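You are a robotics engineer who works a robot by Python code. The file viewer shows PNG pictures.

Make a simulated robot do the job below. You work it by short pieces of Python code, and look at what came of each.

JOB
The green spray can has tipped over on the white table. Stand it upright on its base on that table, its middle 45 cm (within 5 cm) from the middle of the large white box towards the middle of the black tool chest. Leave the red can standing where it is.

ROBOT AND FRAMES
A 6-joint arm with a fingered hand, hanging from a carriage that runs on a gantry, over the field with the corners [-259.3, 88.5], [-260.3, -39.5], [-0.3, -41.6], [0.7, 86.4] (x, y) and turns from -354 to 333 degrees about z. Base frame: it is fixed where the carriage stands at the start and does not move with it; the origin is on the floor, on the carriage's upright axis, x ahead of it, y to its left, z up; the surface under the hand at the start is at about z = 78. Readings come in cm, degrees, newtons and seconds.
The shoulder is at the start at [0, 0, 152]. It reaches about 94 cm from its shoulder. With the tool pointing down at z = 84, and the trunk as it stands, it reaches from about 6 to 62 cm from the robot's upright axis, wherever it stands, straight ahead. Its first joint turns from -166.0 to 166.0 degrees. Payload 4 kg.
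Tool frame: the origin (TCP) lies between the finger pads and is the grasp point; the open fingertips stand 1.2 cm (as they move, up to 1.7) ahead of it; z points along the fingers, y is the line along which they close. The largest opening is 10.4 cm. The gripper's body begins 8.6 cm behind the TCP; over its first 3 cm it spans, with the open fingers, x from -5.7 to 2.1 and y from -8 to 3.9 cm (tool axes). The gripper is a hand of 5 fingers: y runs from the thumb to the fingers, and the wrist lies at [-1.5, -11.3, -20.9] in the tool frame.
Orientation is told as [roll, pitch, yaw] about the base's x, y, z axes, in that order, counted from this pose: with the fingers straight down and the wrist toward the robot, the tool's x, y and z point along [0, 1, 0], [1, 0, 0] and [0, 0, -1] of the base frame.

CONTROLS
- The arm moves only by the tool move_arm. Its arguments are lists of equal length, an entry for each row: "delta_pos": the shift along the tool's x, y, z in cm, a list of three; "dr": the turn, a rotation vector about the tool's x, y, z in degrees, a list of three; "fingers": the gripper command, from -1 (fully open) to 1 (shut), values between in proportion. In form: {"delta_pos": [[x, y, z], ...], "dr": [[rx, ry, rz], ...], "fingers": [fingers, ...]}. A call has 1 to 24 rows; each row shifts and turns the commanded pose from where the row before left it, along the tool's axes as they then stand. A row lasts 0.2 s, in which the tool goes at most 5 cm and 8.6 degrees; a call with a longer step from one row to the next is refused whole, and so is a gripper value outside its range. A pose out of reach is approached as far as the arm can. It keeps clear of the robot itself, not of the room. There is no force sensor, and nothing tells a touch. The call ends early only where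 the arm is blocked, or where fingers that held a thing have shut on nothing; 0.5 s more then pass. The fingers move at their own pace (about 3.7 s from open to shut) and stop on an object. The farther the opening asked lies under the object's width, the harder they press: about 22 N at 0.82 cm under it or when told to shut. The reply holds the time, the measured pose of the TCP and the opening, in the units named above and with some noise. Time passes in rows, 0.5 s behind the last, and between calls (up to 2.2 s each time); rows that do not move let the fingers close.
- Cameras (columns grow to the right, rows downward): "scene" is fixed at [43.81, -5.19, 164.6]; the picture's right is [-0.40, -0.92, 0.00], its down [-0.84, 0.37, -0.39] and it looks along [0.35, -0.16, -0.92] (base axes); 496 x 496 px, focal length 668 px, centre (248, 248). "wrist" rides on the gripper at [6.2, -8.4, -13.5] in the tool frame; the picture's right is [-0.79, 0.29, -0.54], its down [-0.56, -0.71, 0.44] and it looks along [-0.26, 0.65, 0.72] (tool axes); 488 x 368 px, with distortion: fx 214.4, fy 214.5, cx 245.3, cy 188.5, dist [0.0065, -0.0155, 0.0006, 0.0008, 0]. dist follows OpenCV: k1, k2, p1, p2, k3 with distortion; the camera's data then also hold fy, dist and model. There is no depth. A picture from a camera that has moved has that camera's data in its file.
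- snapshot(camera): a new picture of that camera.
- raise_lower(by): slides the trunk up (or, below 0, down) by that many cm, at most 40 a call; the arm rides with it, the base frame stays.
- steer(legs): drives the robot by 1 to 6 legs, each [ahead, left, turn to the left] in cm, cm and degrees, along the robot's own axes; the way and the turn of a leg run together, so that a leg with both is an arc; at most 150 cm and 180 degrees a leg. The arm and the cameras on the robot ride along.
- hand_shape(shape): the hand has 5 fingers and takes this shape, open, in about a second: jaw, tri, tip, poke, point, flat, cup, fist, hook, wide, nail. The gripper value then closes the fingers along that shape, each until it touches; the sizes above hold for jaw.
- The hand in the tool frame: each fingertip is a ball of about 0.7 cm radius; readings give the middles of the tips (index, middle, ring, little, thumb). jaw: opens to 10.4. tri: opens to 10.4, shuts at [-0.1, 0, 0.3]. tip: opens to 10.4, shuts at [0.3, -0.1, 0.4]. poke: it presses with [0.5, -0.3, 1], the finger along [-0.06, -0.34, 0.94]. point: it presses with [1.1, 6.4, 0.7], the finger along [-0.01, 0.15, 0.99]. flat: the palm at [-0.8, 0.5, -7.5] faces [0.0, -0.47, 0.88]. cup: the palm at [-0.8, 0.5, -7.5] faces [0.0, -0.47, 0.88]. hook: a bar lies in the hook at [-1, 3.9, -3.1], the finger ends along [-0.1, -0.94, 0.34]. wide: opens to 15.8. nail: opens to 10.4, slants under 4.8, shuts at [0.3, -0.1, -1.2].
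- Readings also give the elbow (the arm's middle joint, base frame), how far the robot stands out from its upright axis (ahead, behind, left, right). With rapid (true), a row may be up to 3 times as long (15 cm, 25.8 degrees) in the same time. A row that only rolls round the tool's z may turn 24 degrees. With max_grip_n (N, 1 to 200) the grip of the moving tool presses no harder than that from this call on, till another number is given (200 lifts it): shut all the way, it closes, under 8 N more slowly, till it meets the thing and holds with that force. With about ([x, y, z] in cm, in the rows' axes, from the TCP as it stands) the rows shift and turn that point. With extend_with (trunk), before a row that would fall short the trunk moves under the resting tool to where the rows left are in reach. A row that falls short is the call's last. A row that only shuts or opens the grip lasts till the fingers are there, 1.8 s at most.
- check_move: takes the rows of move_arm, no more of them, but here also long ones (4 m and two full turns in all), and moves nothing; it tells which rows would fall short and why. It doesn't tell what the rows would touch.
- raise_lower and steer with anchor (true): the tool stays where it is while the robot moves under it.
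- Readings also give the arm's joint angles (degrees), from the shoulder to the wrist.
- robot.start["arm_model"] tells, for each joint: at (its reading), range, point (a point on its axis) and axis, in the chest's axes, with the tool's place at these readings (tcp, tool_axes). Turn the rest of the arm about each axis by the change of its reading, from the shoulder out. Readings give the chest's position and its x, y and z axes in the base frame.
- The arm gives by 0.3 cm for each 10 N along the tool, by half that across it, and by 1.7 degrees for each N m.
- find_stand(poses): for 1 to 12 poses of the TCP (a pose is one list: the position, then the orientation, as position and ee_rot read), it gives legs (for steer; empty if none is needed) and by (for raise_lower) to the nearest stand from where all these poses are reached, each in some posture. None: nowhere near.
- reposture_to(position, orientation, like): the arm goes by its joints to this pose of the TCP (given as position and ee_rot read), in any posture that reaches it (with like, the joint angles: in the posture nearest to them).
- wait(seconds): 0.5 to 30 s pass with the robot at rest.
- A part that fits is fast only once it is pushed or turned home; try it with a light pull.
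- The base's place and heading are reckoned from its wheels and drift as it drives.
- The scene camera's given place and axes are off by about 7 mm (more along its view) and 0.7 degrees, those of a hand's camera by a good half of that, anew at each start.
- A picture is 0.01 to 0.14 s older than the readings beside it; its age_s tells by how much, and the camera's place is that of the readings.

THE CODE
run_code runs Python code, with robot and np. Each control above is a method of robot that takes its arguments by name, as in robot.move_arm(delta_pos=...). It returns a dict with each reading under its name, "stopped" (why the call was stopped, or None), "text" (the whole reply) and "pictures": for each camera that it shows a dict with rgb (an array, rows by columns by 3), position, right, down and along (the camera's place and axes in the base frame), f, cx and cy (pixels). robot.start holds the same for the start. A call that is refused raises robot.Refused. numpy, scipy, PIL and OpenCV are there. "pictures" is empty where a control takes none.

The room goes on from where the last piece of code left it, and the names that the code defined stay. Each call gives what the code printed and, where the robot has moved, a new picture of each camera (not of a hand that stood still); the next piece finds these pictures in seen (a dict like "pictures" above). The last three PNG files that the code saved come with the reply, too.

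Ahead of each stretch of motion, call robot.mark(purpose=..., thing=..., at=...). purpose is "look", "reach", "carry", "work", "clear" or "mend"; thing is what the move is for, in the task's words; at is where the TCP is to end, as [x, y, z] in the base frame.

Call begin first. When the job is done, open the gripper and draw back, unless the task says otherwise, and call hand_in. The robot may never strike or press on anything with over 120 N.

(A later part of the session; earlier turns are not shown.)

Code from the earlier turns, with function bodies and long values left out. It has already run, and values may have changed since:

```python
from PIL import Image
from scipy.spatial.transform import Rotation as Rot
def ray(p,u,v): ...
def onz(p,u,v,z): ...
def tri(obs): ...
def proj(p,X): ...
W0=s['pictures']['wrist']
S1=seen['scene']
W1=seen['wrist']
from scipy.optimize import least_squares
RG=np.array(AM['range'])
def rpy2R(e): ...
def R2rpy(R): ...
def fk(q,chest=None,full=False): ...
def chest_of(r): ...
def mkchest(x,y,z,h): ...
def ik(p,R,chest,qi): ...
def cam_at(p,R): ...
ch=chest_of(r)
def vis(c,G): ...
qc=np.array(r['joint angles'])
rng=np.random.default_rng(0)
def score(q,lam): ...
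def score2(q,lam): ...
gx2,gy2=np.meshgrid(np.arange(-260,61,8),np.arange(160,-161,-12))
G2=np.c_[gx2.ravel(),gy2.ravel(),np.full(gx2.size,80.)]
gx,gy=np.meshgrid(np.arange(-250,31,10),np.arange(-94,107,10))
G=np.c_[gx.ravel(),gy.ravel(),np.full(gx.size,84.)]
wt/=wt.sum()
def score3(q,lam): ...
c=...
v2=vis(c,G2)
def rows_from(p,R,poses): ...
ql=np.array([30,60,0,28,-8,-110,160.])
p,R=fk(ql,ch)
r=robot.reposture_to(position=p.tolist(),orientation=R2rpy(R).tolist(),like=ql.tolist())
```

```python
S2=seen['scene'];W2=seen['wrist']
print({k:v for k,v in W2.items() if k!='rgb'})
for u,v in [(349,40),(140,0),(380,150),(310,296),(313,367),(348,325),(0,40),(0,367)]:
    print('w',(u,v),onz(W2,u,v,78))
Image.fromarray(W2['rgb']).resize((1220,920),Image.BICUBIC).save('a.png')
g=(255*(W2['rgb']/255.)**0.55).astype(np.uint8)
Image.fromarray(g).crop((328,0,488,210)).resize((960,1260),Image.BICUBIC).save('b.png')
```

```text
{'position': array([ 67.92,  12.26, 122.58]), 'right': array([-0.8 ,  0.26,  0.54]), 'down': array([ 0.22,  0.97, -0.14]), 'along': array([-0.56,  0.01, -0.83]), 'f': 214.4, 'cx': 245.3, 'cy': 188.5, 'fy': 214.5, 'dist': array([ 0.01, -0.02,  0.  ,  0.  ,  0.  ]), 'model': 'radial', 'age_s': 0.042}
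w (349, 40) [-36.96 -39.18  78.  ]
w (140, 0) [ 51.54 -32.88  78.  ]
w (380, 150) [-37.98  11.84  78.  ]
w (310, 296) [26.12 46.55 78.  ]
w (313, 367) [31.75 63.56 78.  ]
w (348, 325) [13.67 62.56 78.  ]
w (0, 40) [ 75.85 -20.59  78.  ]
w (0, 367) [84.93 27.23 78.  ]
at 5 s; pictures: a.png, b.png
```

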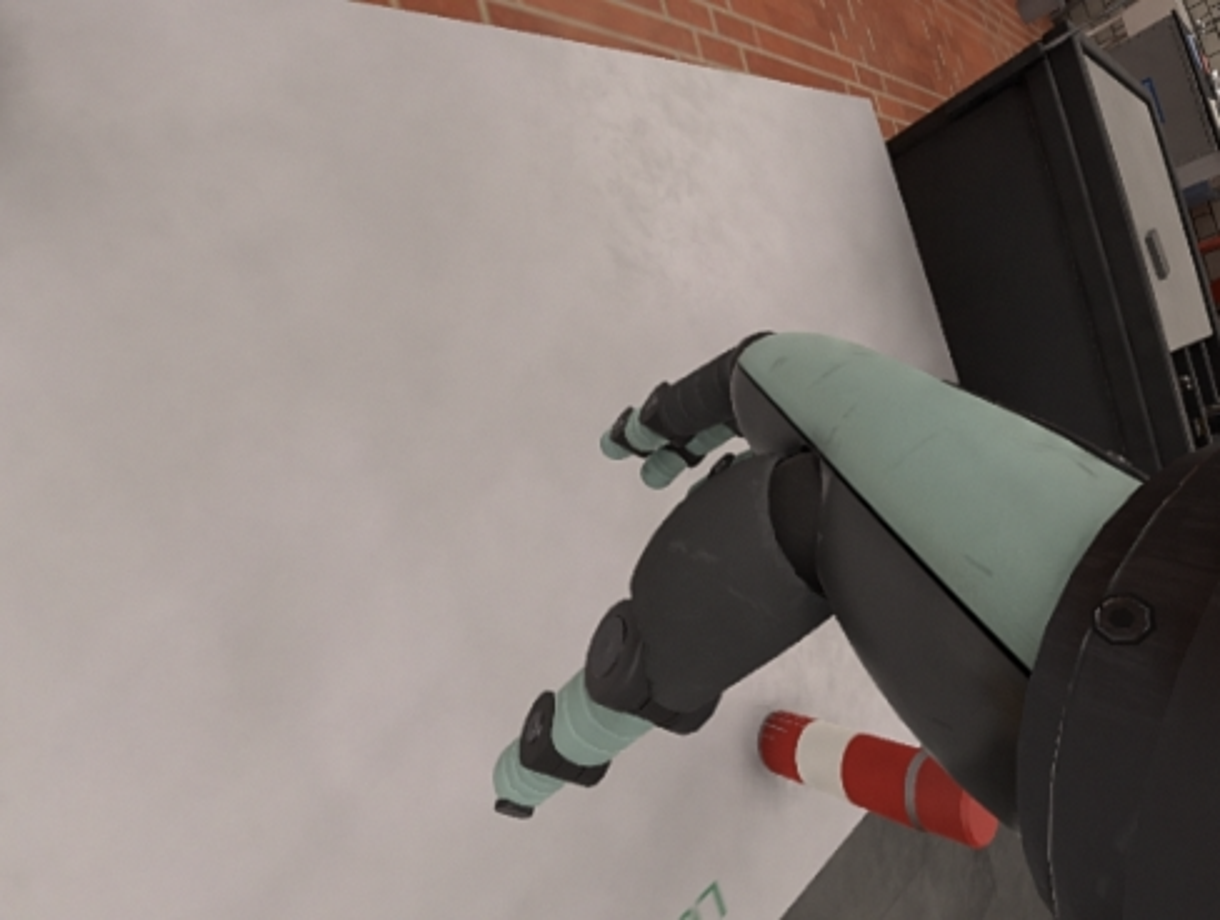

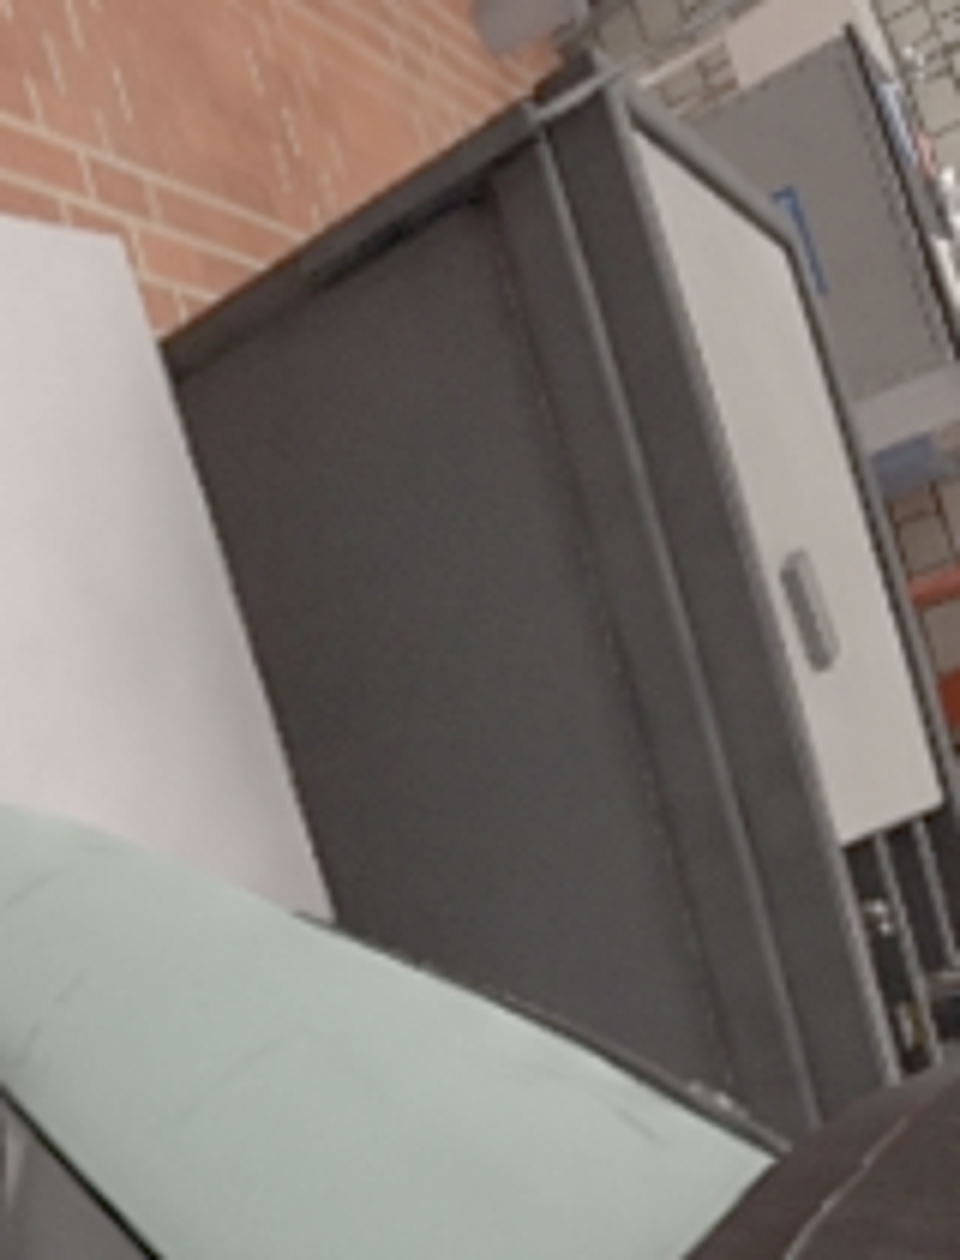

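```python
tx,ty=np.meshgrid(np.arange(-36,125,4),np.arange(62,-35,-4));T=np.c_[tx.ravel(),ty.ravel(),np.full(tx.size,80.)]
uv=proj(S1,T);seenS=(uv>=0).all(1)&(uv<496).all(1)
SE=seenS|vis(W0,T)|vis(W1,T)|vis(W2,T)
for row,y in zip(SE.reshape(tx.shape),ty[:,0]):print('%5d'%y,''.join('#.'[int(k)] for k in row))
# chest corners by assumed heights
for z in (95,100,105,110):
    print(z,[onz(W2,u,v,z).round() for u,v in[(430,12),(461,38),(477,180),(468,141),(485,134)]])
U=T[~SE&(T[:,0]<60)]
CH=np.array([[-48,-33,103],[-48,10,103],[-48,35,103],[-48,50,103],[-48,62,103],[-95,-33,103],[-95,50,103]])
ch=chest_of(r);qc=np.array(r['joint angles'])
def sc4(q,lam):
    if np.any(q<RG[:,0]-1e-9)or np.any(q>RG[:,1]+1e-9) or q[3]<14 or q[5]<-112 or q[6]>168:return -9,0,0
    p,R=fk(q,ch)
    if p[2]<106: return -9,0,0
    c=cam_at(p,R);a=vis(c,U).mean();b=vis(c,CH).mean()
    return a+b-lam*np.linalg.norm((q-qc)*[1,1,0,1,.6,.6,.4])/100,a,b
for lam in (0.2,0.5):
  for t in range(3):
    best=(sc4(qc,lam),qc)
    for i in range(2000):
        q=best[1]+rng.normal(size=7)*rng.choice([1,4,12])*[1,1,0,1,1,1,1];sc=sc4(q,lam)
        if sc[0]>best[0][0]:best=(sc,q)
    p,R=fk(best[1],ch);c=cam_at(p,R);print(lam,np.array(best[0]),best[1].round(),p.round(),R2rpy(R).round(),c['position'].round(),c['along'])
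```

```text
62 ########.................................
   58 #########................................
   54 ##########.............................##
   50 ###########........................######
   46 ############.....................########
   42 ############...................##########
   38 #############.####...........############
   34 ##################..........#############
   30 ##################..............#########
   26 ##################....................###
   22 ##################.......................
   18 #################........................
   14 ##################.......................
   10 ...#################.....................
    6 ......############.......................
    2 ........#######..........................
   -2 .........................................
   -6 .........................................
  -10 .........................................
  -14 .........................................
  -18 .........................................
  -22 .........................................
  -26 .........................................
  -30 .........................................
  -34 .........................................
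95 [array([-105.,  -57.,   95.]), array([-189.,  -58.,   95.]), array([-105.,   42.,   95.]), array([-107.,   20.,   95.]), array([-172.,   20.,   95.])]
100 [array([-74., -44., 100.]), array([-142.,  -45.,  100.]), array([-73.,  37., 100.]), array([-75.,  18., 100.]), array([-128.,   19.,  100.])]
105 [array([-42., -32., 105.]), array([-96., -32., 105.]), array([-42.,  31., 105.]), array([-44.,  17., 105.]), array([-85.,  17., 105.])]
110 [array([-11., -19., 110.]), array([-49., -20., 110.]), array([-11.,  26., 110.]), array([-12.,  16., 110.]), array([-41.,  16., 110.])]
0.2 [1.47 0.96 0.57] [  18.   73.    0.   27.   34. -111.  158.] [ 62.  29. 123.] [ -11.   27. -170.] [ 65.  21. 137.] [-0.35  0.33 -0.88]
0.2 [1.48 0.97 0.57] [  19.   77.    0.   24.   30. -112.  160.] [ 63.  28. 126.] [ -11.   27. -170.] [ 66.  20. 141.] [-0.34  0.33 -0.88]
0.2 [1.48 0.97 0.57] [  16.   76.    0.   24.   31. -111.  162.] [ 61.  31. 125.] [ -10.   27. -169.] [ 65.  24. 140.] [-0.34  0.32 -0.88]
0.5 [1.33 0.87 0.57] [  32.   70.    0.   27.   27. -112.  157.] [ 65.  14. 119.] [ -10.   23. -175.] [ 69.   6. 134.] [-0.36  0.35 -0.87]
0.5 [1.38 0.98 0.57] [  22.   80.    0.   22.   34. -112.  155.] [ 64.  26. 128.] [ -12.   28. -172.] [ 68.  17. 142.] [-0.32  0.36 -0.87]
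0.5 [1.38 0.95 0.57] [  20.   73.    0.   26.   34. -112.  157.] [ 62.  27. 122.] [ -11.   26. -171.] [ 66.  18. 136.] [-0.36  0.34 -0.87]
at 5 s; pictures: none, as the robot has not moved
```

```python
def cur(r): return np.array(r['position']),rpy2R(r['ee_rot'])
def smooth(n):
    t=np.arange(1,n+1)/n;return 0.5*t+0.5*(3*t**2-2*t**3)
ql=np.array([26,76,0,25,30,-110,157.])
poses=[fk(qc+(ql-qc)*t,ch) for t in smooth(8)]
c=cam_at(*poses[-1]);print(vis(c,U).mean(),vis(c,CH),U[~vis(c,U)][:,:2].tolist())
D,DR=rows_from(*cur(r),poses)
print(np.linalg.norm(D,axis=1),np.linalg.norm(DR,axis=1))
robot.mark(purpose="look",thing="the rear of the white table and the black tool chest",at=poses[-1][0].round(1).tolist())
r=robot.move_arm(delta_pos=D,dr=DR,fingers=[-1]*len(D))
print(r['text'])
```

```text
0.9594594594594594 [False False False  True  True False False] [[8.0, 46.0], [20.0, 38.0], [24.0, 38.0], [28.0, 38.0], [32.0, 38.0], [28.0, 34.0], [32.0, 34.0], [-36.0, 14.0], [-24.0, 10.0]]
[1.54 2.29 2.73 2.94 2.93 2.69 2.24 1.57] [2.91 4.01 4.81 5.21 5.22 4.83 4.04 2.85]
time: 7.7
position: [66.37, 20.59, 125.28]
ee_rot: [-10.4, 28.9, -173.2]
finger_gap: 10.36
shape: jaw
fingertips: [[1.1, 5.81, 0.29], [-0.93, 5.94, 0.4], [-3.04, 5.88, -0.01], [-5.49, 5.54, -1.82], [-0.02, -5.91, 0.23]]
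joint angles: [26.2, 74.8, 0.0, 27.6, 27.8, -111.4, 159.0]
elbow: [35.27, 11.61, 145.98]
joints allow a turn about the tool's z of: [0.0, -20.0]
trunk travel left (down, up): [-47.0, 12.8]
robot x, y, heading: [-0.01, 0.06, 44.3]
stands out: [67.2, 9.5, 9.5, 42.1]
chest position: [-0.06, -0.01, 152.01]
chest axes: [[0.713, 0.7012, 0.0], [-0.7012, 0.713, 0.0], [-0.0001, 0.0, 1.0]]
at 8 s; pictures: scene, wrist
```

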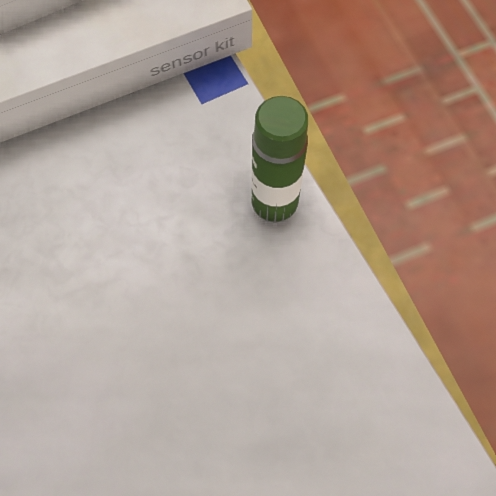

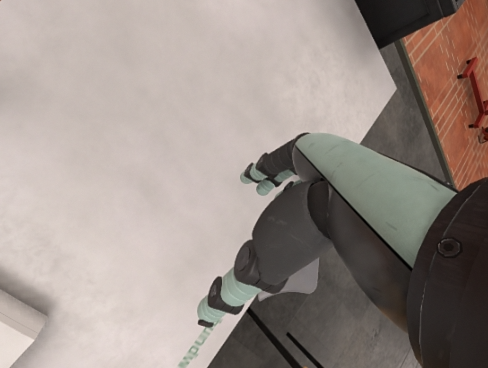

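```python
S3=seen['scene'];W3=seen['wrist']
print({k:v for k,v in W3.items() if k!='rgb'})
SE=SE|vis(W3,T)
for row,y in zip(SE.reshape(tx.shape),ty[:,0]):print('%5d'%y,''.join('#.'[int(k)] for k in row))
for u,v in [(396,88),(355,0),(379,48),(46,317),(207,367)]:
    print('w',(u,v),onz(W3,u,v,78))
Image.fromarray(W3['rgb']).resize((1220,920),Image.BICUBIC).save('a.png')
g=(255*(W3['rgb']/255.)**0.55).astype(np.uint8)
Image.fromarray(g).crop((338,0,488,110)).resize((1200,880),Image.BICUBIC).save('b.png')
Image.fromarray(W3['rgb']).crop((0,268,100,368)).resize((1000,1000),Image.BICUBIC).save('c.png')
```

```text
{'position': array([ 68.83,  12.26, 139.78]), 'right': array([-0.66,  0.6 ,  0.45]), 'down': array([0.7 , 0.72, 0.05]), 'along': array([-0.29,  0.35, -0.89]), 'f': 214.4, 'cx': 245.3, 'cy': 188.5, 'fy': 214.5, 'dist': array([ 0.01, -0.02,  0.  ,  0.  ,  0.  ]), 'model': 'radial', 'age_s': 0.04}
   62 .........................................
   58 .........................................
   54 .......................................##
   50 ..........#........................######
   46 ...........#........................#####
   42 ....................................#####
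   38 ..............####..................#####
   34 ................##...................####
   30 .....................................####
   26 ......................................###
   22 .........................................
   18 .........................................
   14 #........................................
   10 .........................................
    6 .........................................
    2 .........................................
   -2 .........................................
   -6 .........................................
  -10 .........................................
  -14 .........................................
  -18 .........................................
  -22 .........................................
  -26 .........................................
  -30 .........................................
  -34 .........................................
w (396, 88) [-43.59  57.74  78.  ]
w (355, 0) [-41.19  14.42  78.  ]
w (379, 48) [-43.33  36.93  78.  ]
w (46, 317) [104.89  22.58  78.  ]
w (207, 367) [95.78 68.18 78.  ]
at 8 s; pictures: a.png, b.png, c.png
```

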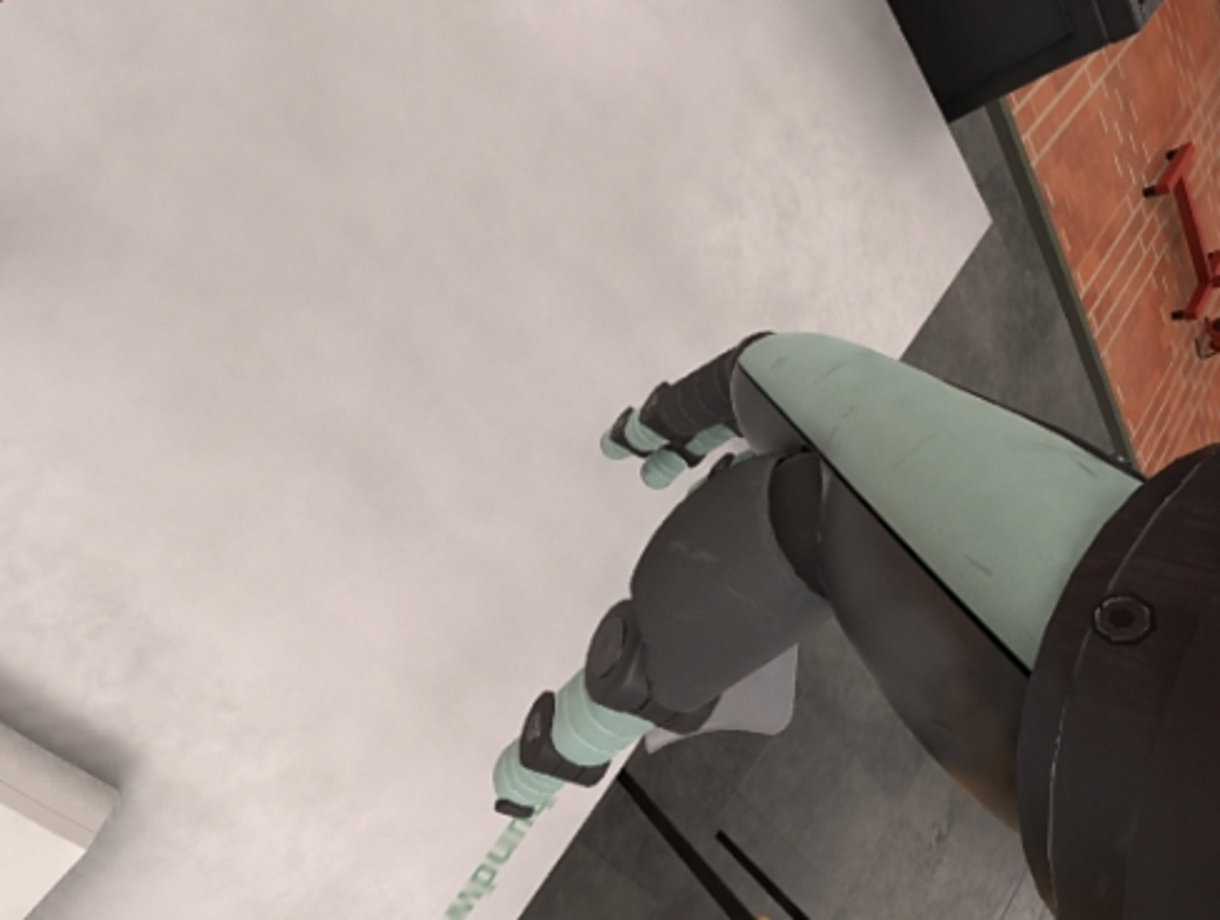

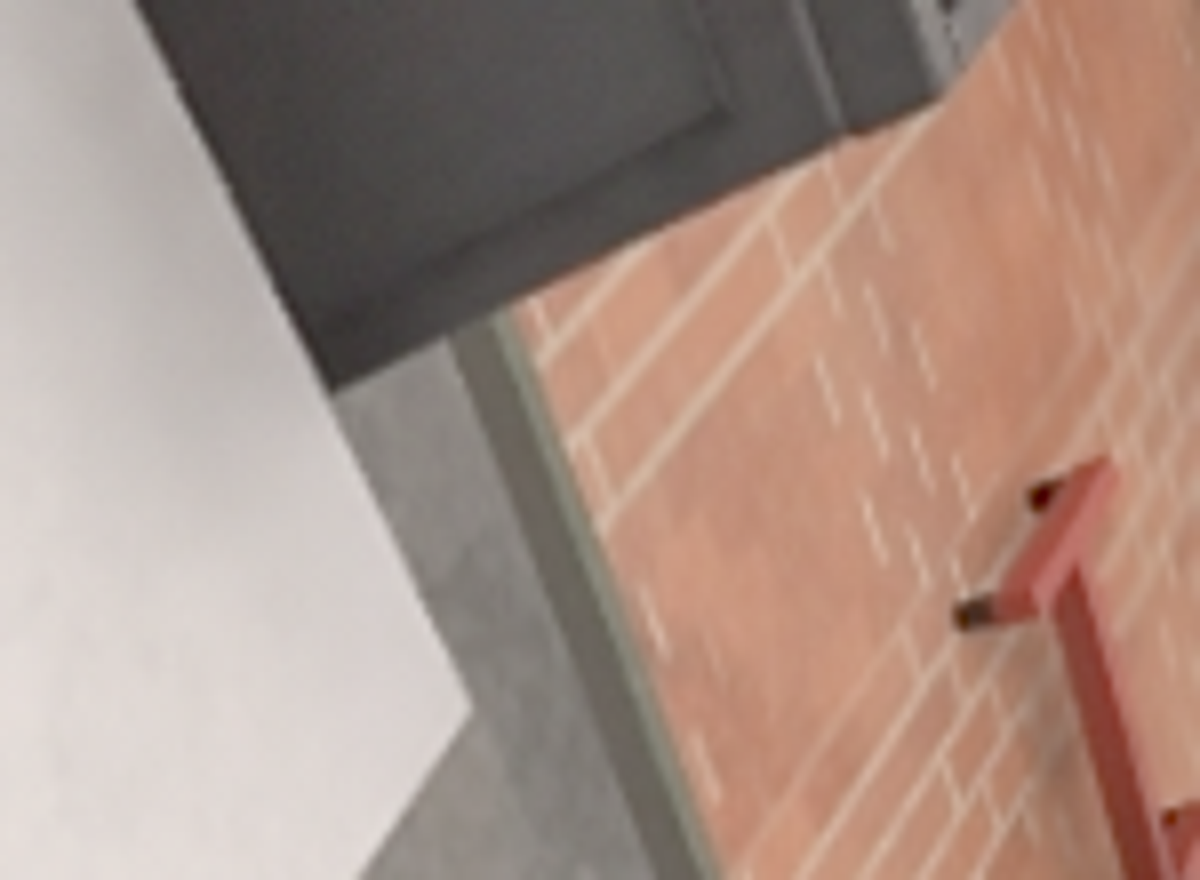

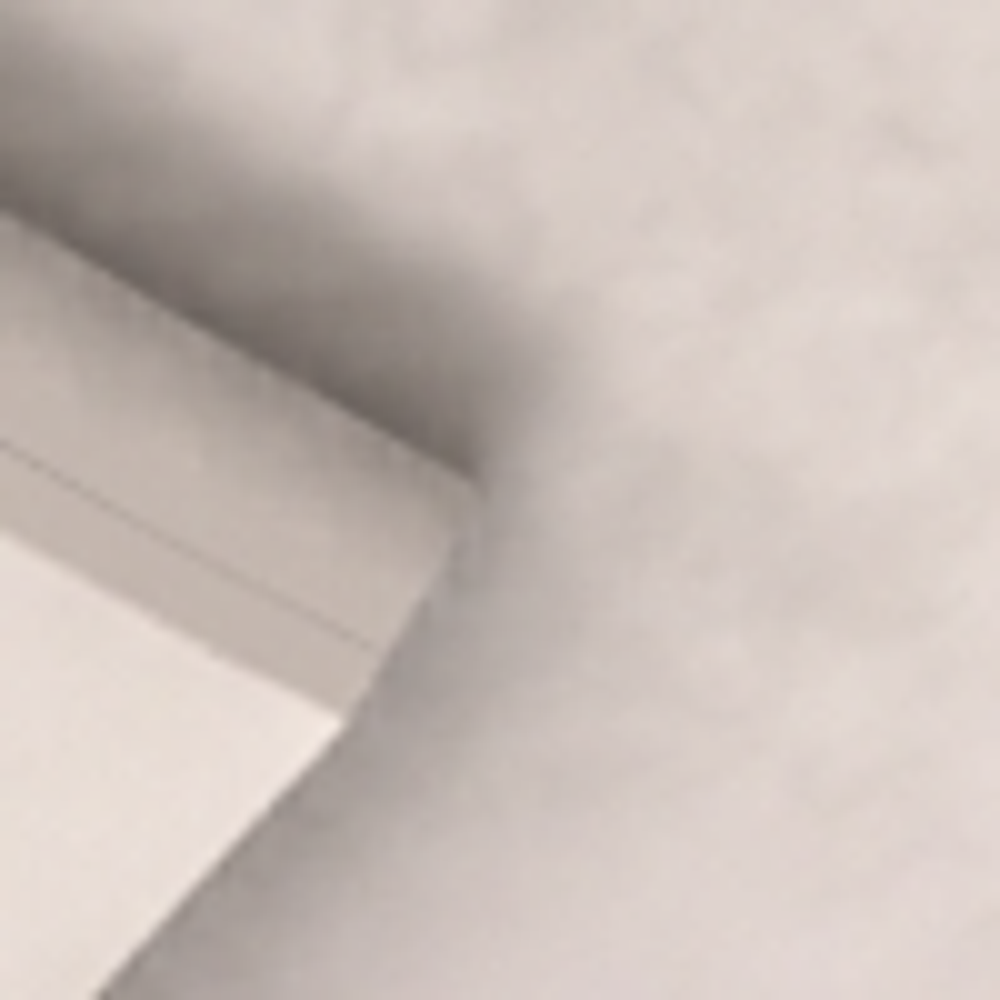

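```python
from PIL import ImageDraw
def zoom(p,box,k,name,gam=1,pts=None,step=10):
    g=(255*(p['rgb']/255.)**gam).astype(np.uint8)
    im=Image.fromarray(g).crop(box).resize(((box[2]-box[0])*k,(box[3]-box[1])*k),Image.BICUBIC);d=ImageDraw.Draw(im)
    for u in range(-(-box[0]//step)*step,box[2],step):
        x=(u-box[0]+.5)*k;d.line([x,0,x,8],fill='cyan');d.text((x+2,8),str(u),fill='cyan')
    for v in range(-(-box[1]//step)*step,box[3],step):
        y=(v-box[1]+.5)*k;d.line([0,y,8,y],fill='cyan');d.text((10,y-5),str(v),fill='cyan')
    if pts is not None:
        for u,v in pts:
            x=(u-box[0]+.5)*k;y=(v-box[1]+.5)*k;d.ellipse([x-1.5,y-1.5,x+1.5,y+1.5],fill='magenta')
    im.save(name)
zoom(S1,(170,0,330,130),7,'a.png')
zoom(W0,(210,50,320,200),8,'b.png')
zoom(W1,(320,240,420,368),8,'c.png')
```

```text
at 8 s; pictures: a.png, b.png, c.png
```

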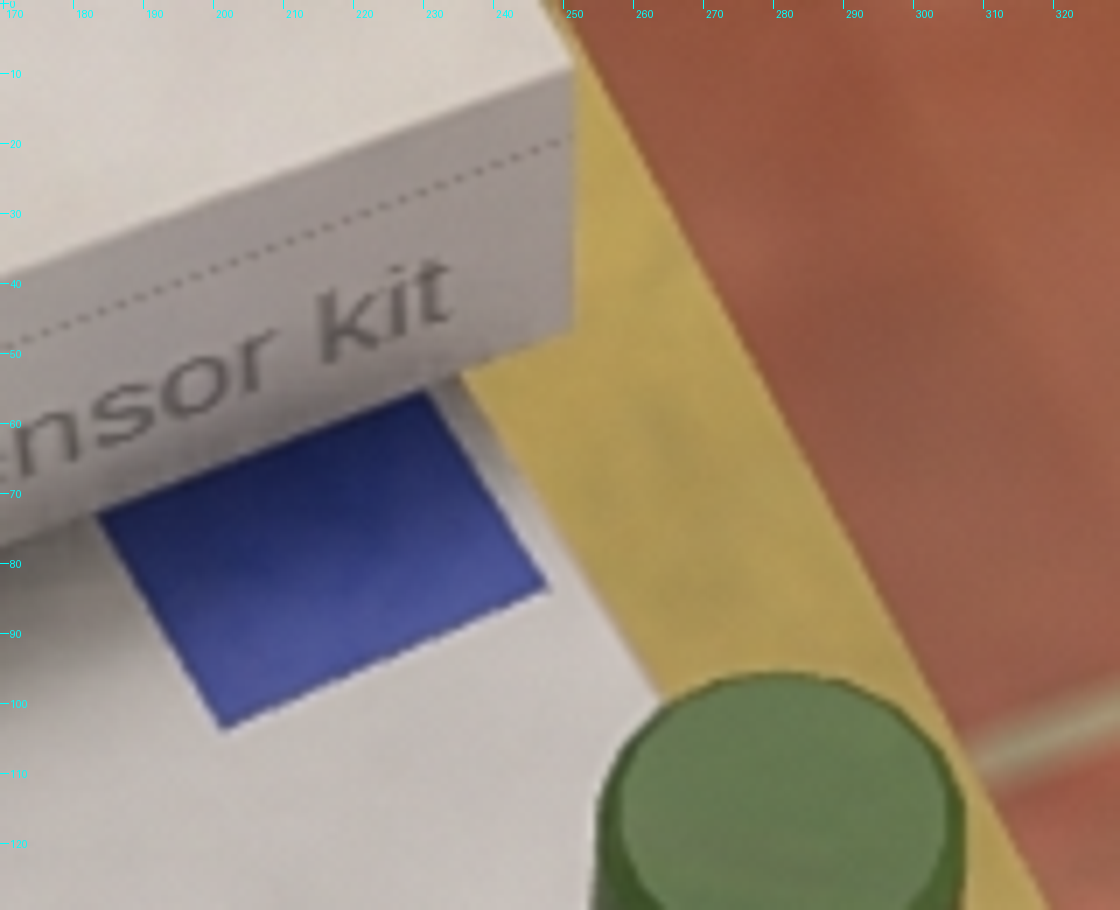

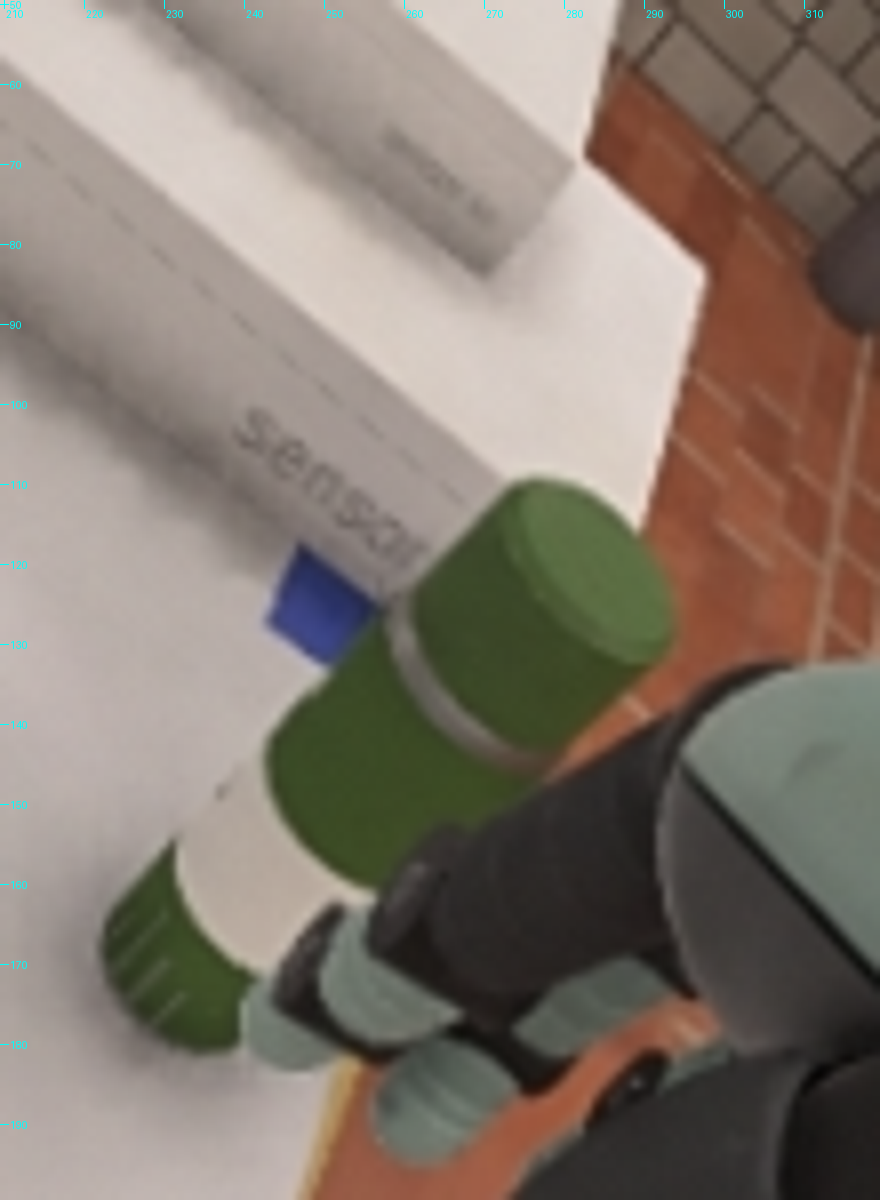

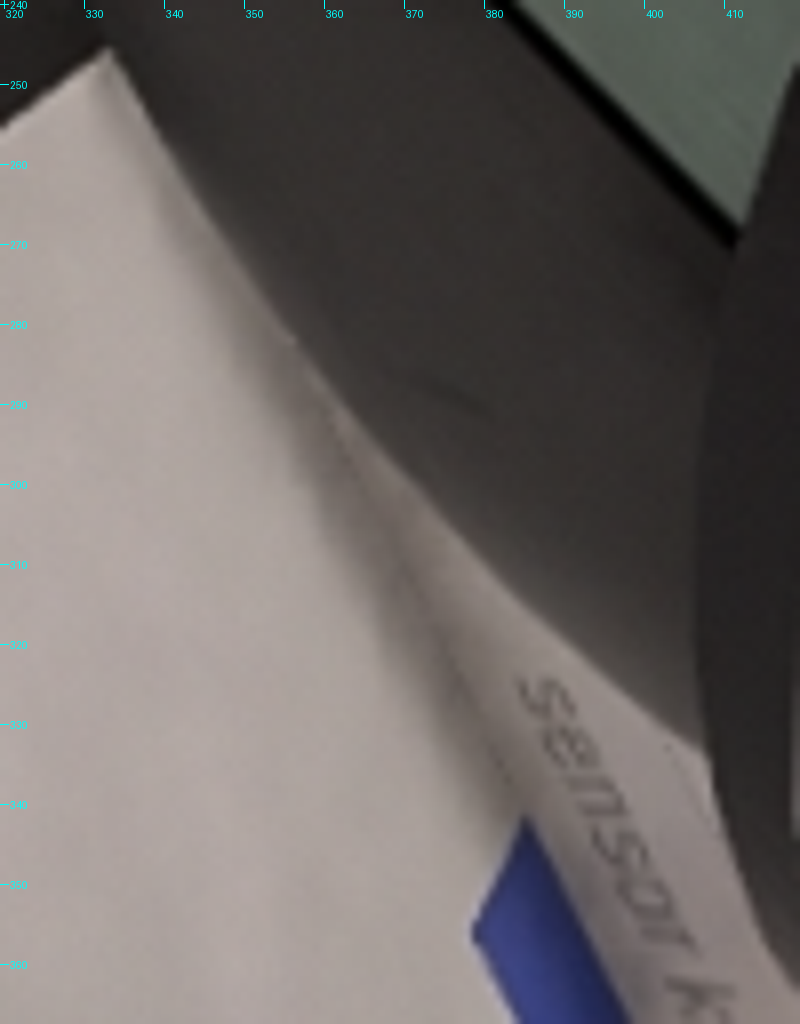

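```python
from scipy.ndimage import map_coordinates,gaussian_filter
def edge(p,a,b,n=4,w=3.5):
    a=np.array(a,float);b=np.array(b,float);t=(b-a)/np.linalg.norm(b-a);nn=np.array([-t[1],t[0]]);out=[]
    im=p['rgb'].astype(float);ss=np.arange(-w,w+.01,.1)
    for f in np.linspace(0,1,n):
        c=a+(b-a)*f;P=c+ss[:,None,None]*nn+np.arange(-3,4)[None,:,None]*t
        pr=np.stack([map_coordinates(im[...,k],[P[...,1],P[...,0]],order=3,mode='nearest').mean(1) for k in range(3)],1)
        g=np.linalg.norm(np.gradient(gaussian_filter(pr,(5,0)),axis=0),axis=1);out.append(c+ss[np.argmax(g)]*nn)
    return np.array(out)
CAM={'S':S1,'W0':W0,'W1':W1,'W2':W2,'W3':W3}
E=[('S','tR',(312,175),(490,453)),('W0','tR',(202,360),(212,327)),('W0','tR',(236,240),(246,203)),('W2','tR',(165,5),(342,38)),
('W2','tB',(350,45),(379,143)),('W3','tB',(358,6),(393,82)),('W1','tL',(6,68),(295,105)),('W2','tL',(316,362),(343,329)),('W3','tL',(393,94),(364,138)),('W3','tL',(211,362),(244,312)),
('S','bFT',(6,99),(244,12)),('S','bFB',(6,139),(244,49.5)),('W0','bFT',(150,8),(266,104)),('W3','bFT',(4,324),(29,337)),('W3','bFB',(4,291),(42,313)),('W3','bLT',(30,344),(13,363)),
('W0','bRT',(296.5,88),(290.5,111)),('W0','bBT',(285,71.5),(294,80)),('W0','bBT',(210,3),(217,10)),('W1','bFB',(387,345),(395,361)),('W0','bFB',(135,29),(252,121)),
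('W2','cFR',(362,53),(410,22)),('W3','cFL',(384,46),(440,18.5)),('W2','cFT',(434,25),(474,171)),('W3','cLT',(458,9),(464,2)),('W2','cBT',(463,45),(485,125))]
EO=[]
for c,n,a,b in E:
    k=max(2,int(np.linalg.norm(np.subtract(a,b))/40)+1)
    for uv in edge(CAM[c],a,b,k):EO.append((c,n,uv))
PO=[('S','blue1',(201.3,104)),('W0','blue1',(242.2,127)),('W1','blue1',(378,356)),('S','blue2',(183,72.7)),('W0','blue2',(247,117)),('W1','blue2',(385,341)),
('S','bFRT',(251.6,9.2)),('S','bFRB',(251.3,46.8)),('W0','bBRT',(298,83.2)),('W0','bFLB',(129,24)),('W3','bFLB',(48,316)),('W3','bFLT',(34,339.5)),
('S','cantop',(281.3,116)),('W0','cantop',(283.7,120)),('W2','tRB',(348,39)),('W3','tLB',(396.6,88.3)),('W2','cFRT',(429.5,10)),('W3','cFLT',(455.5,12)),('W2','cBRT',(461,38))]
X0=dict(S=np.zeros(6),W=np.zeros(6),W0=np.zeros(6),W1=np.zeros(6),W2=np.zeros(6),W3=np.zeros(6),tab=np.array([78,3,-36,62,-39.]),box=np.array([121,-5,3,30,56,10.]),
        blue=np.array([102,-23,108,-23.]),can=np.array([83,-26,20.]),chest=np.array([-75,2,3,50,72,104.]))
def corr(p,e):
    B=np.c_[p['right'],p['down'],p['along']];B2=B@Rot.from_rotvec(np.radians(e[3:])).as_matrix()
    c=dict(p);c.update(position=p['position']+B@e[:3],right=B2[:,0],down=B2[:,1],along=B2[:,2]);return c
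def cams(X): return {k:corr(v,X['S'] if k[0]=='S' else X['W']+X[k]) for k,v in CAM.items()}
def rz(a): return Rot.from_euler('z',a,degrees=True).as_matrix()
def geo(X):
    z,a,yr,yl,xb=X['tab'];P={};L={};Rz=rz(a)
    P['tRB']=Rz@[xb,yr,z];P['tLB']=Rz@[xb,yl,z];L['tR']=(P['tRB'],Rz[:,0]);L['tL']=(P['tLB'],Rz[:,0]);L['tB']=(P['tRB'],Rz[:,1])
    cx,cy,a,dx,dy,h=X['box'];Rz=rz(a)
    for n1,sx in(('F',-1),('B',1)):
        for n2,sy in(('R',-1),('L',1)):
            for n3,zz in(('B',0),('T',h)):P['b'+n1+n2+n3]=np.array([cx,cy,z])+Rz@[sx*dx/2,sy*dy/2,zz]
    L.update(bFT=(P['bFRT'],Rz[:,1]),bFB=(P['bFRB'],Rz[:,1]),bBT=(P['bBRT'],Rz[:,1]),bLT=(P['bFLT'],Rz[:,0]),bRT=(P['bFRT'],Rz[:,0]))
    cx,cy,a,dx,dy,h=X['chest'];Rz=rz(a)
    for n1,sx in(('F',1),('B',-1)):
        for n2,sy in(('R',-1),('L',1)):P['c'+n1+n2+'T']=np.array([cx,cy,h])+Rz@[sx*dx/2,sy*dy/2,0]
    L.update(cFR=(P['cFRT'],Rz[:,2]),cFL=(P['cFLT'],Rz[:,2]),cFT=(P['cFRT'],Rz[:,1]),cBT=(P['cBRT'],Rz[:,1]),cLT=(P['cFLT'],Rz[:,0]))
    P['blue1']=np.r_[X['blue'][:2],z];P['blue2']=np.r_[X['blue'][2:],z];P['cantop']=np.r_[X['can'][:2],z+X['can'][2]]
    return P,L
def pack(X):return np.concatenate([X[k] for k in X0])
def unpack(x):
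    X={};i=0
    for k,v in X0.items():X[k]=x[i:i+len(v)];i+=len(v)
    return X
def resid(x,show=False):
    X=unpack(x);C=cams(X);P,L=geo(X);o=[]
    for c,n,uv in PO:
        e=proj(C[c],P[n])[0]-np.array(uv)-(.5 if c[0]=='S' else 0);o+=list(e/(2 if n[0]=='c' and n!='cantop' else .6))
        if show:print(c,n,e)
    for c,n,uv in EO:
        oo,d=ray(C[c],*(uv+(.5 if c[0]=='S' else 0)));nn=np.cross(L[n][0]-oo,L[n][1]);nn/=np.linalg.norm(nn);e=nn@d*C[c]['f']/(d@C[c]['along']);o.append(e/(2 if n[0]=='c' else .6))
        if show and abs(e)>1:print(c,n,uv,round(e,2))
    o+=list(X['S']/[.7,.7,1.2,.6,.6,.6])+list(X['W']/[.4,.4,.6,.4,.4,.4])
    for k in CAM:
        if k[0]=='W':o+=list(X[k]/[.1,.1,.1,.15,.15,.15])
    o.append((X['tab'][0]-78)/1.);o.append((X['chest'][2]-3)/5)
    return np.array(o)
o=least_squares(resid,pack(X0),loss='soft_l1');X=unpack(o.x);resid(o.x,True)
sd=unpack(np.sqrt(np.diag(np.linalg.inv(o.jac.T@o.jac))))
for k in X:print(k,X[k],sd[k])
b=X['box'][:2];d=X['chest'][:2]-b;d/=np.linalg.norm(d);TG=b+45*d;print('target',TG,'can off by',np.linalg.norm(TG-X['can'][:2]))
```

```text
S blue1 [-0.05  0.12]
W0 blue1 [0.44 0.37]
W1 blue1 [ 0.07 -0.3 ]
S blue2 [-0.    0.05]
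W0 blue2 [ 0.01 -0.01]
W1 blue2 [ 0.13 -0.03]
S bFRT [-0.04 -0.14]
S bFRB [-0.03 -0.09]
W0 bBRT [-0.01  0.16]
W0 bFLB [-0.15  0.05]
W3 bFLB [-0.08  0.26]
W3 bFLT [0.28 0.1 ]
S cantop [-0.1   0.04]
W0 cantop [0.18 0.1 ]
W2 tRB [-0.14  0.12]
W3 tLB [-0.04 -0.2 ]
W2 cFRT [-0.48 -1.7 ]
W3 cFLT [-0.24 -0.29]
W2 cBRT [-1.35 -0.34]
W0 tR [212.1  327.03] 1.35
W2 cFR [360.97  51.4 ] -1.2
W2 cFR [408.54  19.73] -1.48
W2 cFT [475.54 170.58] -1.12
W2 cBT [471.49  85.69] 1.65
W2 cBT [482.59 125.66] 1.47
S [-0.22  0.88  1.86 -0.52 -0.13 -0.28] [0.48 0.81 1.17 0.41 0.29 0.27]
W [ 0.16 -0.06 -0.44  0.02 -0.05 -0.  ] [0.31 0.26 0.44 0.21 0.15 0.21]
W0 [ 0.    0.01 -0.01 -0.    0.02  0.05] [0.1  0.1  0.1  0.12 0.13 0.13]
W1 [-0.   -0.    0.02  0.01 -0.03 -0.03] [0.1  0.1  0.1  0.13 0.13 0.13]
W2 [ 0.01 -0.01 -0.02  0.03  0.01  0.02] [0.1  0.1  0.09 0.11 0.11 0.13]
W3 [ 0.    0.   -0.01 -0.03  0.   -0.05] [0.1  0.1  0.1  0.12 0.12 0.12]
tab [ 77.69   4.23 -37.55  61.5  -40.72] [0.63 0.26 0.42 0.58 0.83]
box [121.81  -4.5    1.62  31.9   55.57   8.31] [0.6  0.31 0.39 0.55 0.48 0.1 ]
blue [ 99.87 -21.56 106.29 -21.12] [0.45 0.32 0.49 0.33]
can [ 80.87 -25.06  21.16] [0.51 0.29 0.38]
chest [-77.37   1.48  -1.86  52.91  76.1  103.95] [6.15 0.88 2.19 5.54 3.6  1.19]
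target [76.83 -3.15] can off by 22.281778522930306
at 8 s; pictures: none, as the robot has not moved
```

```python
C=cams(X);ZT=X['tab'][0];CAN=X['can'][:2].copy()
def circ(xy,z,rad,n=40):
    a=np.linspace(0,2*np.pi,n,endpoint=False);return np.c_[xy[0]+rad*np.cos(a),xy[1]+rad*np.sin(a),np.full(n,z)]
def canpts(xy,z0): return np.vstack([circ(xy,z0,3.25),circ(xy,z0+15.5,3.25),circ(xy,z0+21.16,2.6)])
zoom(S1,(230,85,330,235),7,'a.png',pts=proj(C['S'],canpts(CAN,ZT))-.5)
zoom(W0,(210,100,310,200),9,'b.png',pts=proj(C['W0'],canpts(CAN,ZT)))
def side(h,pitch):
    z=np.array([np.cos(np.radians(h))*np.cos(np.radians(pitch)),np.sin(np.radians(h))*np.cos(np.radians(pitch)),-np.sin(np.radians(pitch))])
    y=np.array([np.sin(np.radians(h)),-np.cos(np.radians(h)),0]);return np.c_[np.cross(y,z),y,z]
for zs in (125,118,112,106):
  for pitch in (0,10):
    for h in (-10,5,20,35):
        cc=mkchest(-.06,0,zs,44.52);q,e=ik(np.r_[CAN,90.],side(h,pitch),cc,[60,50,0,40,0,0,90]);pts=fk(q,cc,True)[2]
        print(zs,pitch,h,q.round(),round(e,2),'elbow',pts[3].round(),'w',pts[4].round(),pts[5].round(),pts[6].round())
```

```text
125 0 -10 [ 50.  54.   0.  14.  40.  14. 103.] 3.72 elbow [ 32.  -3. 106.] w [54. -5. 93.] [ 59. -11.  91.] [ 64. -16.  91.]
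125 0 5 [57. 53.  0. 13. 21. 21. 98.] 1.13 elbow [ 32.  -7. 106.] w [ 52. -11.  92.] [ 58. -16.  89.] [ 64. -19.  89.]
125 0 20 [66. 54.  0. 12. -4. 23. 88.] 0.87 elbow [ 30. -12. 106.] w [ 50. -19.  92.] [ 57. -21.  89.] [ 63. -23.  89.]
125 0 35 [ 73.  54.   0.  13. -25.  18.  81.] 3.2 elbow [ 29. -15. 106.] w [ 48. -25.  93.] [ 55. -26.  91.] [ 62. -26.  90.]
125 10 -10 [50. 57.  0. 13. 40.  6. 97.] 2.25 elbow [ 33.  -3. 108.] w [55. -5. 96.] [ 60. -11.  94.] [ 65. -16.  92.]
125 10 5 [57. 49.  0. 27. 20.  5. 89.] 0.0 elbow [ 30.  -7. 103.] w [ 53. -11.  94.] [ 59. -16.  92.] [ 65. -19.  91.]
125 10 20 [66. 48.  0. 30. -4.  4. 83.] 0.0 elbow [ 28. -11. 103.] w [ 50. -19.  94.] [ 57. -22.  92.] [ 64. -24.  91.]
125 10 35 [ 73.  57.   0.  13. -24.  10.  75.] 1.71 elbow [ 29. -16. 108.] w [ 49. -26.  96.] [ 56. -27.  93.] [ 63. -27.  92.]
118 0 -10 [ 49.  59.   0.  14.  42.  12. 101.] 1.02 elbow [ 34.  -3. 102.] w [56. -5. 91.] [ 61. -10.  89.] [ 66. -16.  89.]
118 0 5 [57. 45.  0. 41. 20.  3. 91.] 0.0 elbow [29. -6. 94.] w [ 52. -11.  89.] [ 59. -16.  89.] [ 65. -19.  88.]
118 0 20 [66. 45.  0. 42. -4.  3. 90.] 0.0 elbow [ 27. -10.  94.] w [ 50. -19.  89.] [ 57. -22.  89.] [ 64. -24.  88.]
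118 0 35 [ 74.  59.   0.  13. -28.  15.  82.] 0.49 elbow [ 30. -17. 102.] w [ 49. -27.  91.] [ 57. -27.  89.] [ 64. -28.  89.]
118 10 -10 [49. 57.  0. 24. 42. -1. 90.] 0.0 elbow [ 33.  -3. 101.] w [57. -5. 93.] [ 62. -10.  92.] [ 67. -15.  91.]
118 10 5 [ 57.  44.   0.  49.  20. -11.  83.] 0.0 elbow [28. -6. 94.] w [ 53. -11.  92.] [ 59. -16.  92.] [ 65. -19.  91.]
118 10 20 [ 66.  44.   0.  50.  -4. -12.  84.] 0.0 elbow [ 27. -10.  94.] w [ 50. -19.  92.] [ 57. -22.  92.] [ 64. -24.  91.]
118 10 35 [ 73.  53.   0.  32. -26.  -4.  82.] 0.0 elbow [ 28. -16.  99.] w [ 49. -27.  93.] [ 57. -28.  92.] [ 64. -28.  91.]
112 0 -10 [49. 54.  0. 34. 42.  1. 91.] 0.0 elbow [32. -3. 93.] w [57. -5. 89.] [ 62. -10.  89.] [ 67. -15.  88.]
112 0 5 [57. 44.  0. 54. 20. -8. 87.] 0.0 elbow [28. -6. 88.] w [ 52. -11.  87.] [ 59. -16.  89.] [ 65. -19.  88.]
112 0 20 [66. 44.  0. 55. -4. -8. 91.] 0.0 elbow [ 27. -10.  87.] w [ 50. -19.  87.] [ 57. -22.  89.] [ 64. -24.  88.]
112 0 35 [ 74.  52.   0.  39. -27.  -1.  90.] 0.0 elbow [ 28. -16.  92.] w [ 49. -27.  88.] [ 57. -28.  89.] [ 64. -28.  88.]
112 10 -10 [ 49.  54.   0.  42.  44. -12.  80.] 0.0 elbow [32. -3. 93.] w [57. -4. 92.] [ 62. -10.  92.] [ 67. -15.  91.]
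112 10 5 [ 57.  45.   0.  59.  22. -21.  79.] 0.0 elbow [29. -6. 88.] w [ 53. -11.  90.] [ 59. -16.  92.] [ 65. -19.  91.]
112 10 20 [ 66.  45.   0.  60.  -4. -22.  85.] 0.0 elbow [ 27. -10.  88.] w [ 50. -19.  90.] [ 57. -22.  92.] [ 64. -24.  91.]
112 10 35 [ 74.  52.   0.  46. -27. -15.  87.] 0.0 elbow [ 28. -15.  92.] w [ 50. -28.  91.] [ 57. -28.  92.] [ 64. -28.  91.]
106 0 -10 [49. 53.  0. 47. 43. -8. 83.] 0.0 elbow [32. -3. 87.] w [57. -5. 87.] [ 62. -10.  89.] [ 67. -15.  88.]
106 0 5 [ 57.  46.   0.  62.  21. -17.  84.] 0.0 elbow [29. -6. 82.] w [ 53. -11.  86.] [ 59. -16.  89.] [ 65. -19.  88.]
106 0 20 [ 66.  45.   0.  63.  -4. -18.  91.] 0.0 elbow [ 27. -11.  82.] w [ 50. -19.  86.] [ 57. -22.  89.] [ 64. -24.  88.]
106 0 35 [ 74.  52.   0.  50. -28. -10.  95.] 0.0 elbow [ 28. -16.  86.] w [ 50. -28.  87.] [ 57. -28.  89.] [ 64. -28.  88.]
106 10 -10 [ 49.  55.   0.  50.  46. -19.  73.] 0.0 elbow [33. -2. 88.] w [57. -4. 91.] [ 62. -10.  92.] [ 67. -15.  91.]
106 10 5 [ 56.  48.   0.  65.  23. -29.  75.] 0.0 elbow [30. -6. 83.] w [ 53. -11.  89.] [ 59. -16.  92.] [ 65. -19.  91.]
106 10 20 [ 66.  47.   0.  66.  -4. -31.  86.] 0.0 elbow [ 28. -11.  83.] w [ 50. -19.  89.] [ 57. -22.  92.] [ 64. -24.  91.]
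106 10 35 [ 74.  53.   0.  54. -29. -23.  92.] 0.0 elbow [ 28. -16.  87.] w [ 50. -28.  90.] [ 57. -28.  92.] [ 64. -28.  91.]
at 8 s; pictures: a.png, b.png
```

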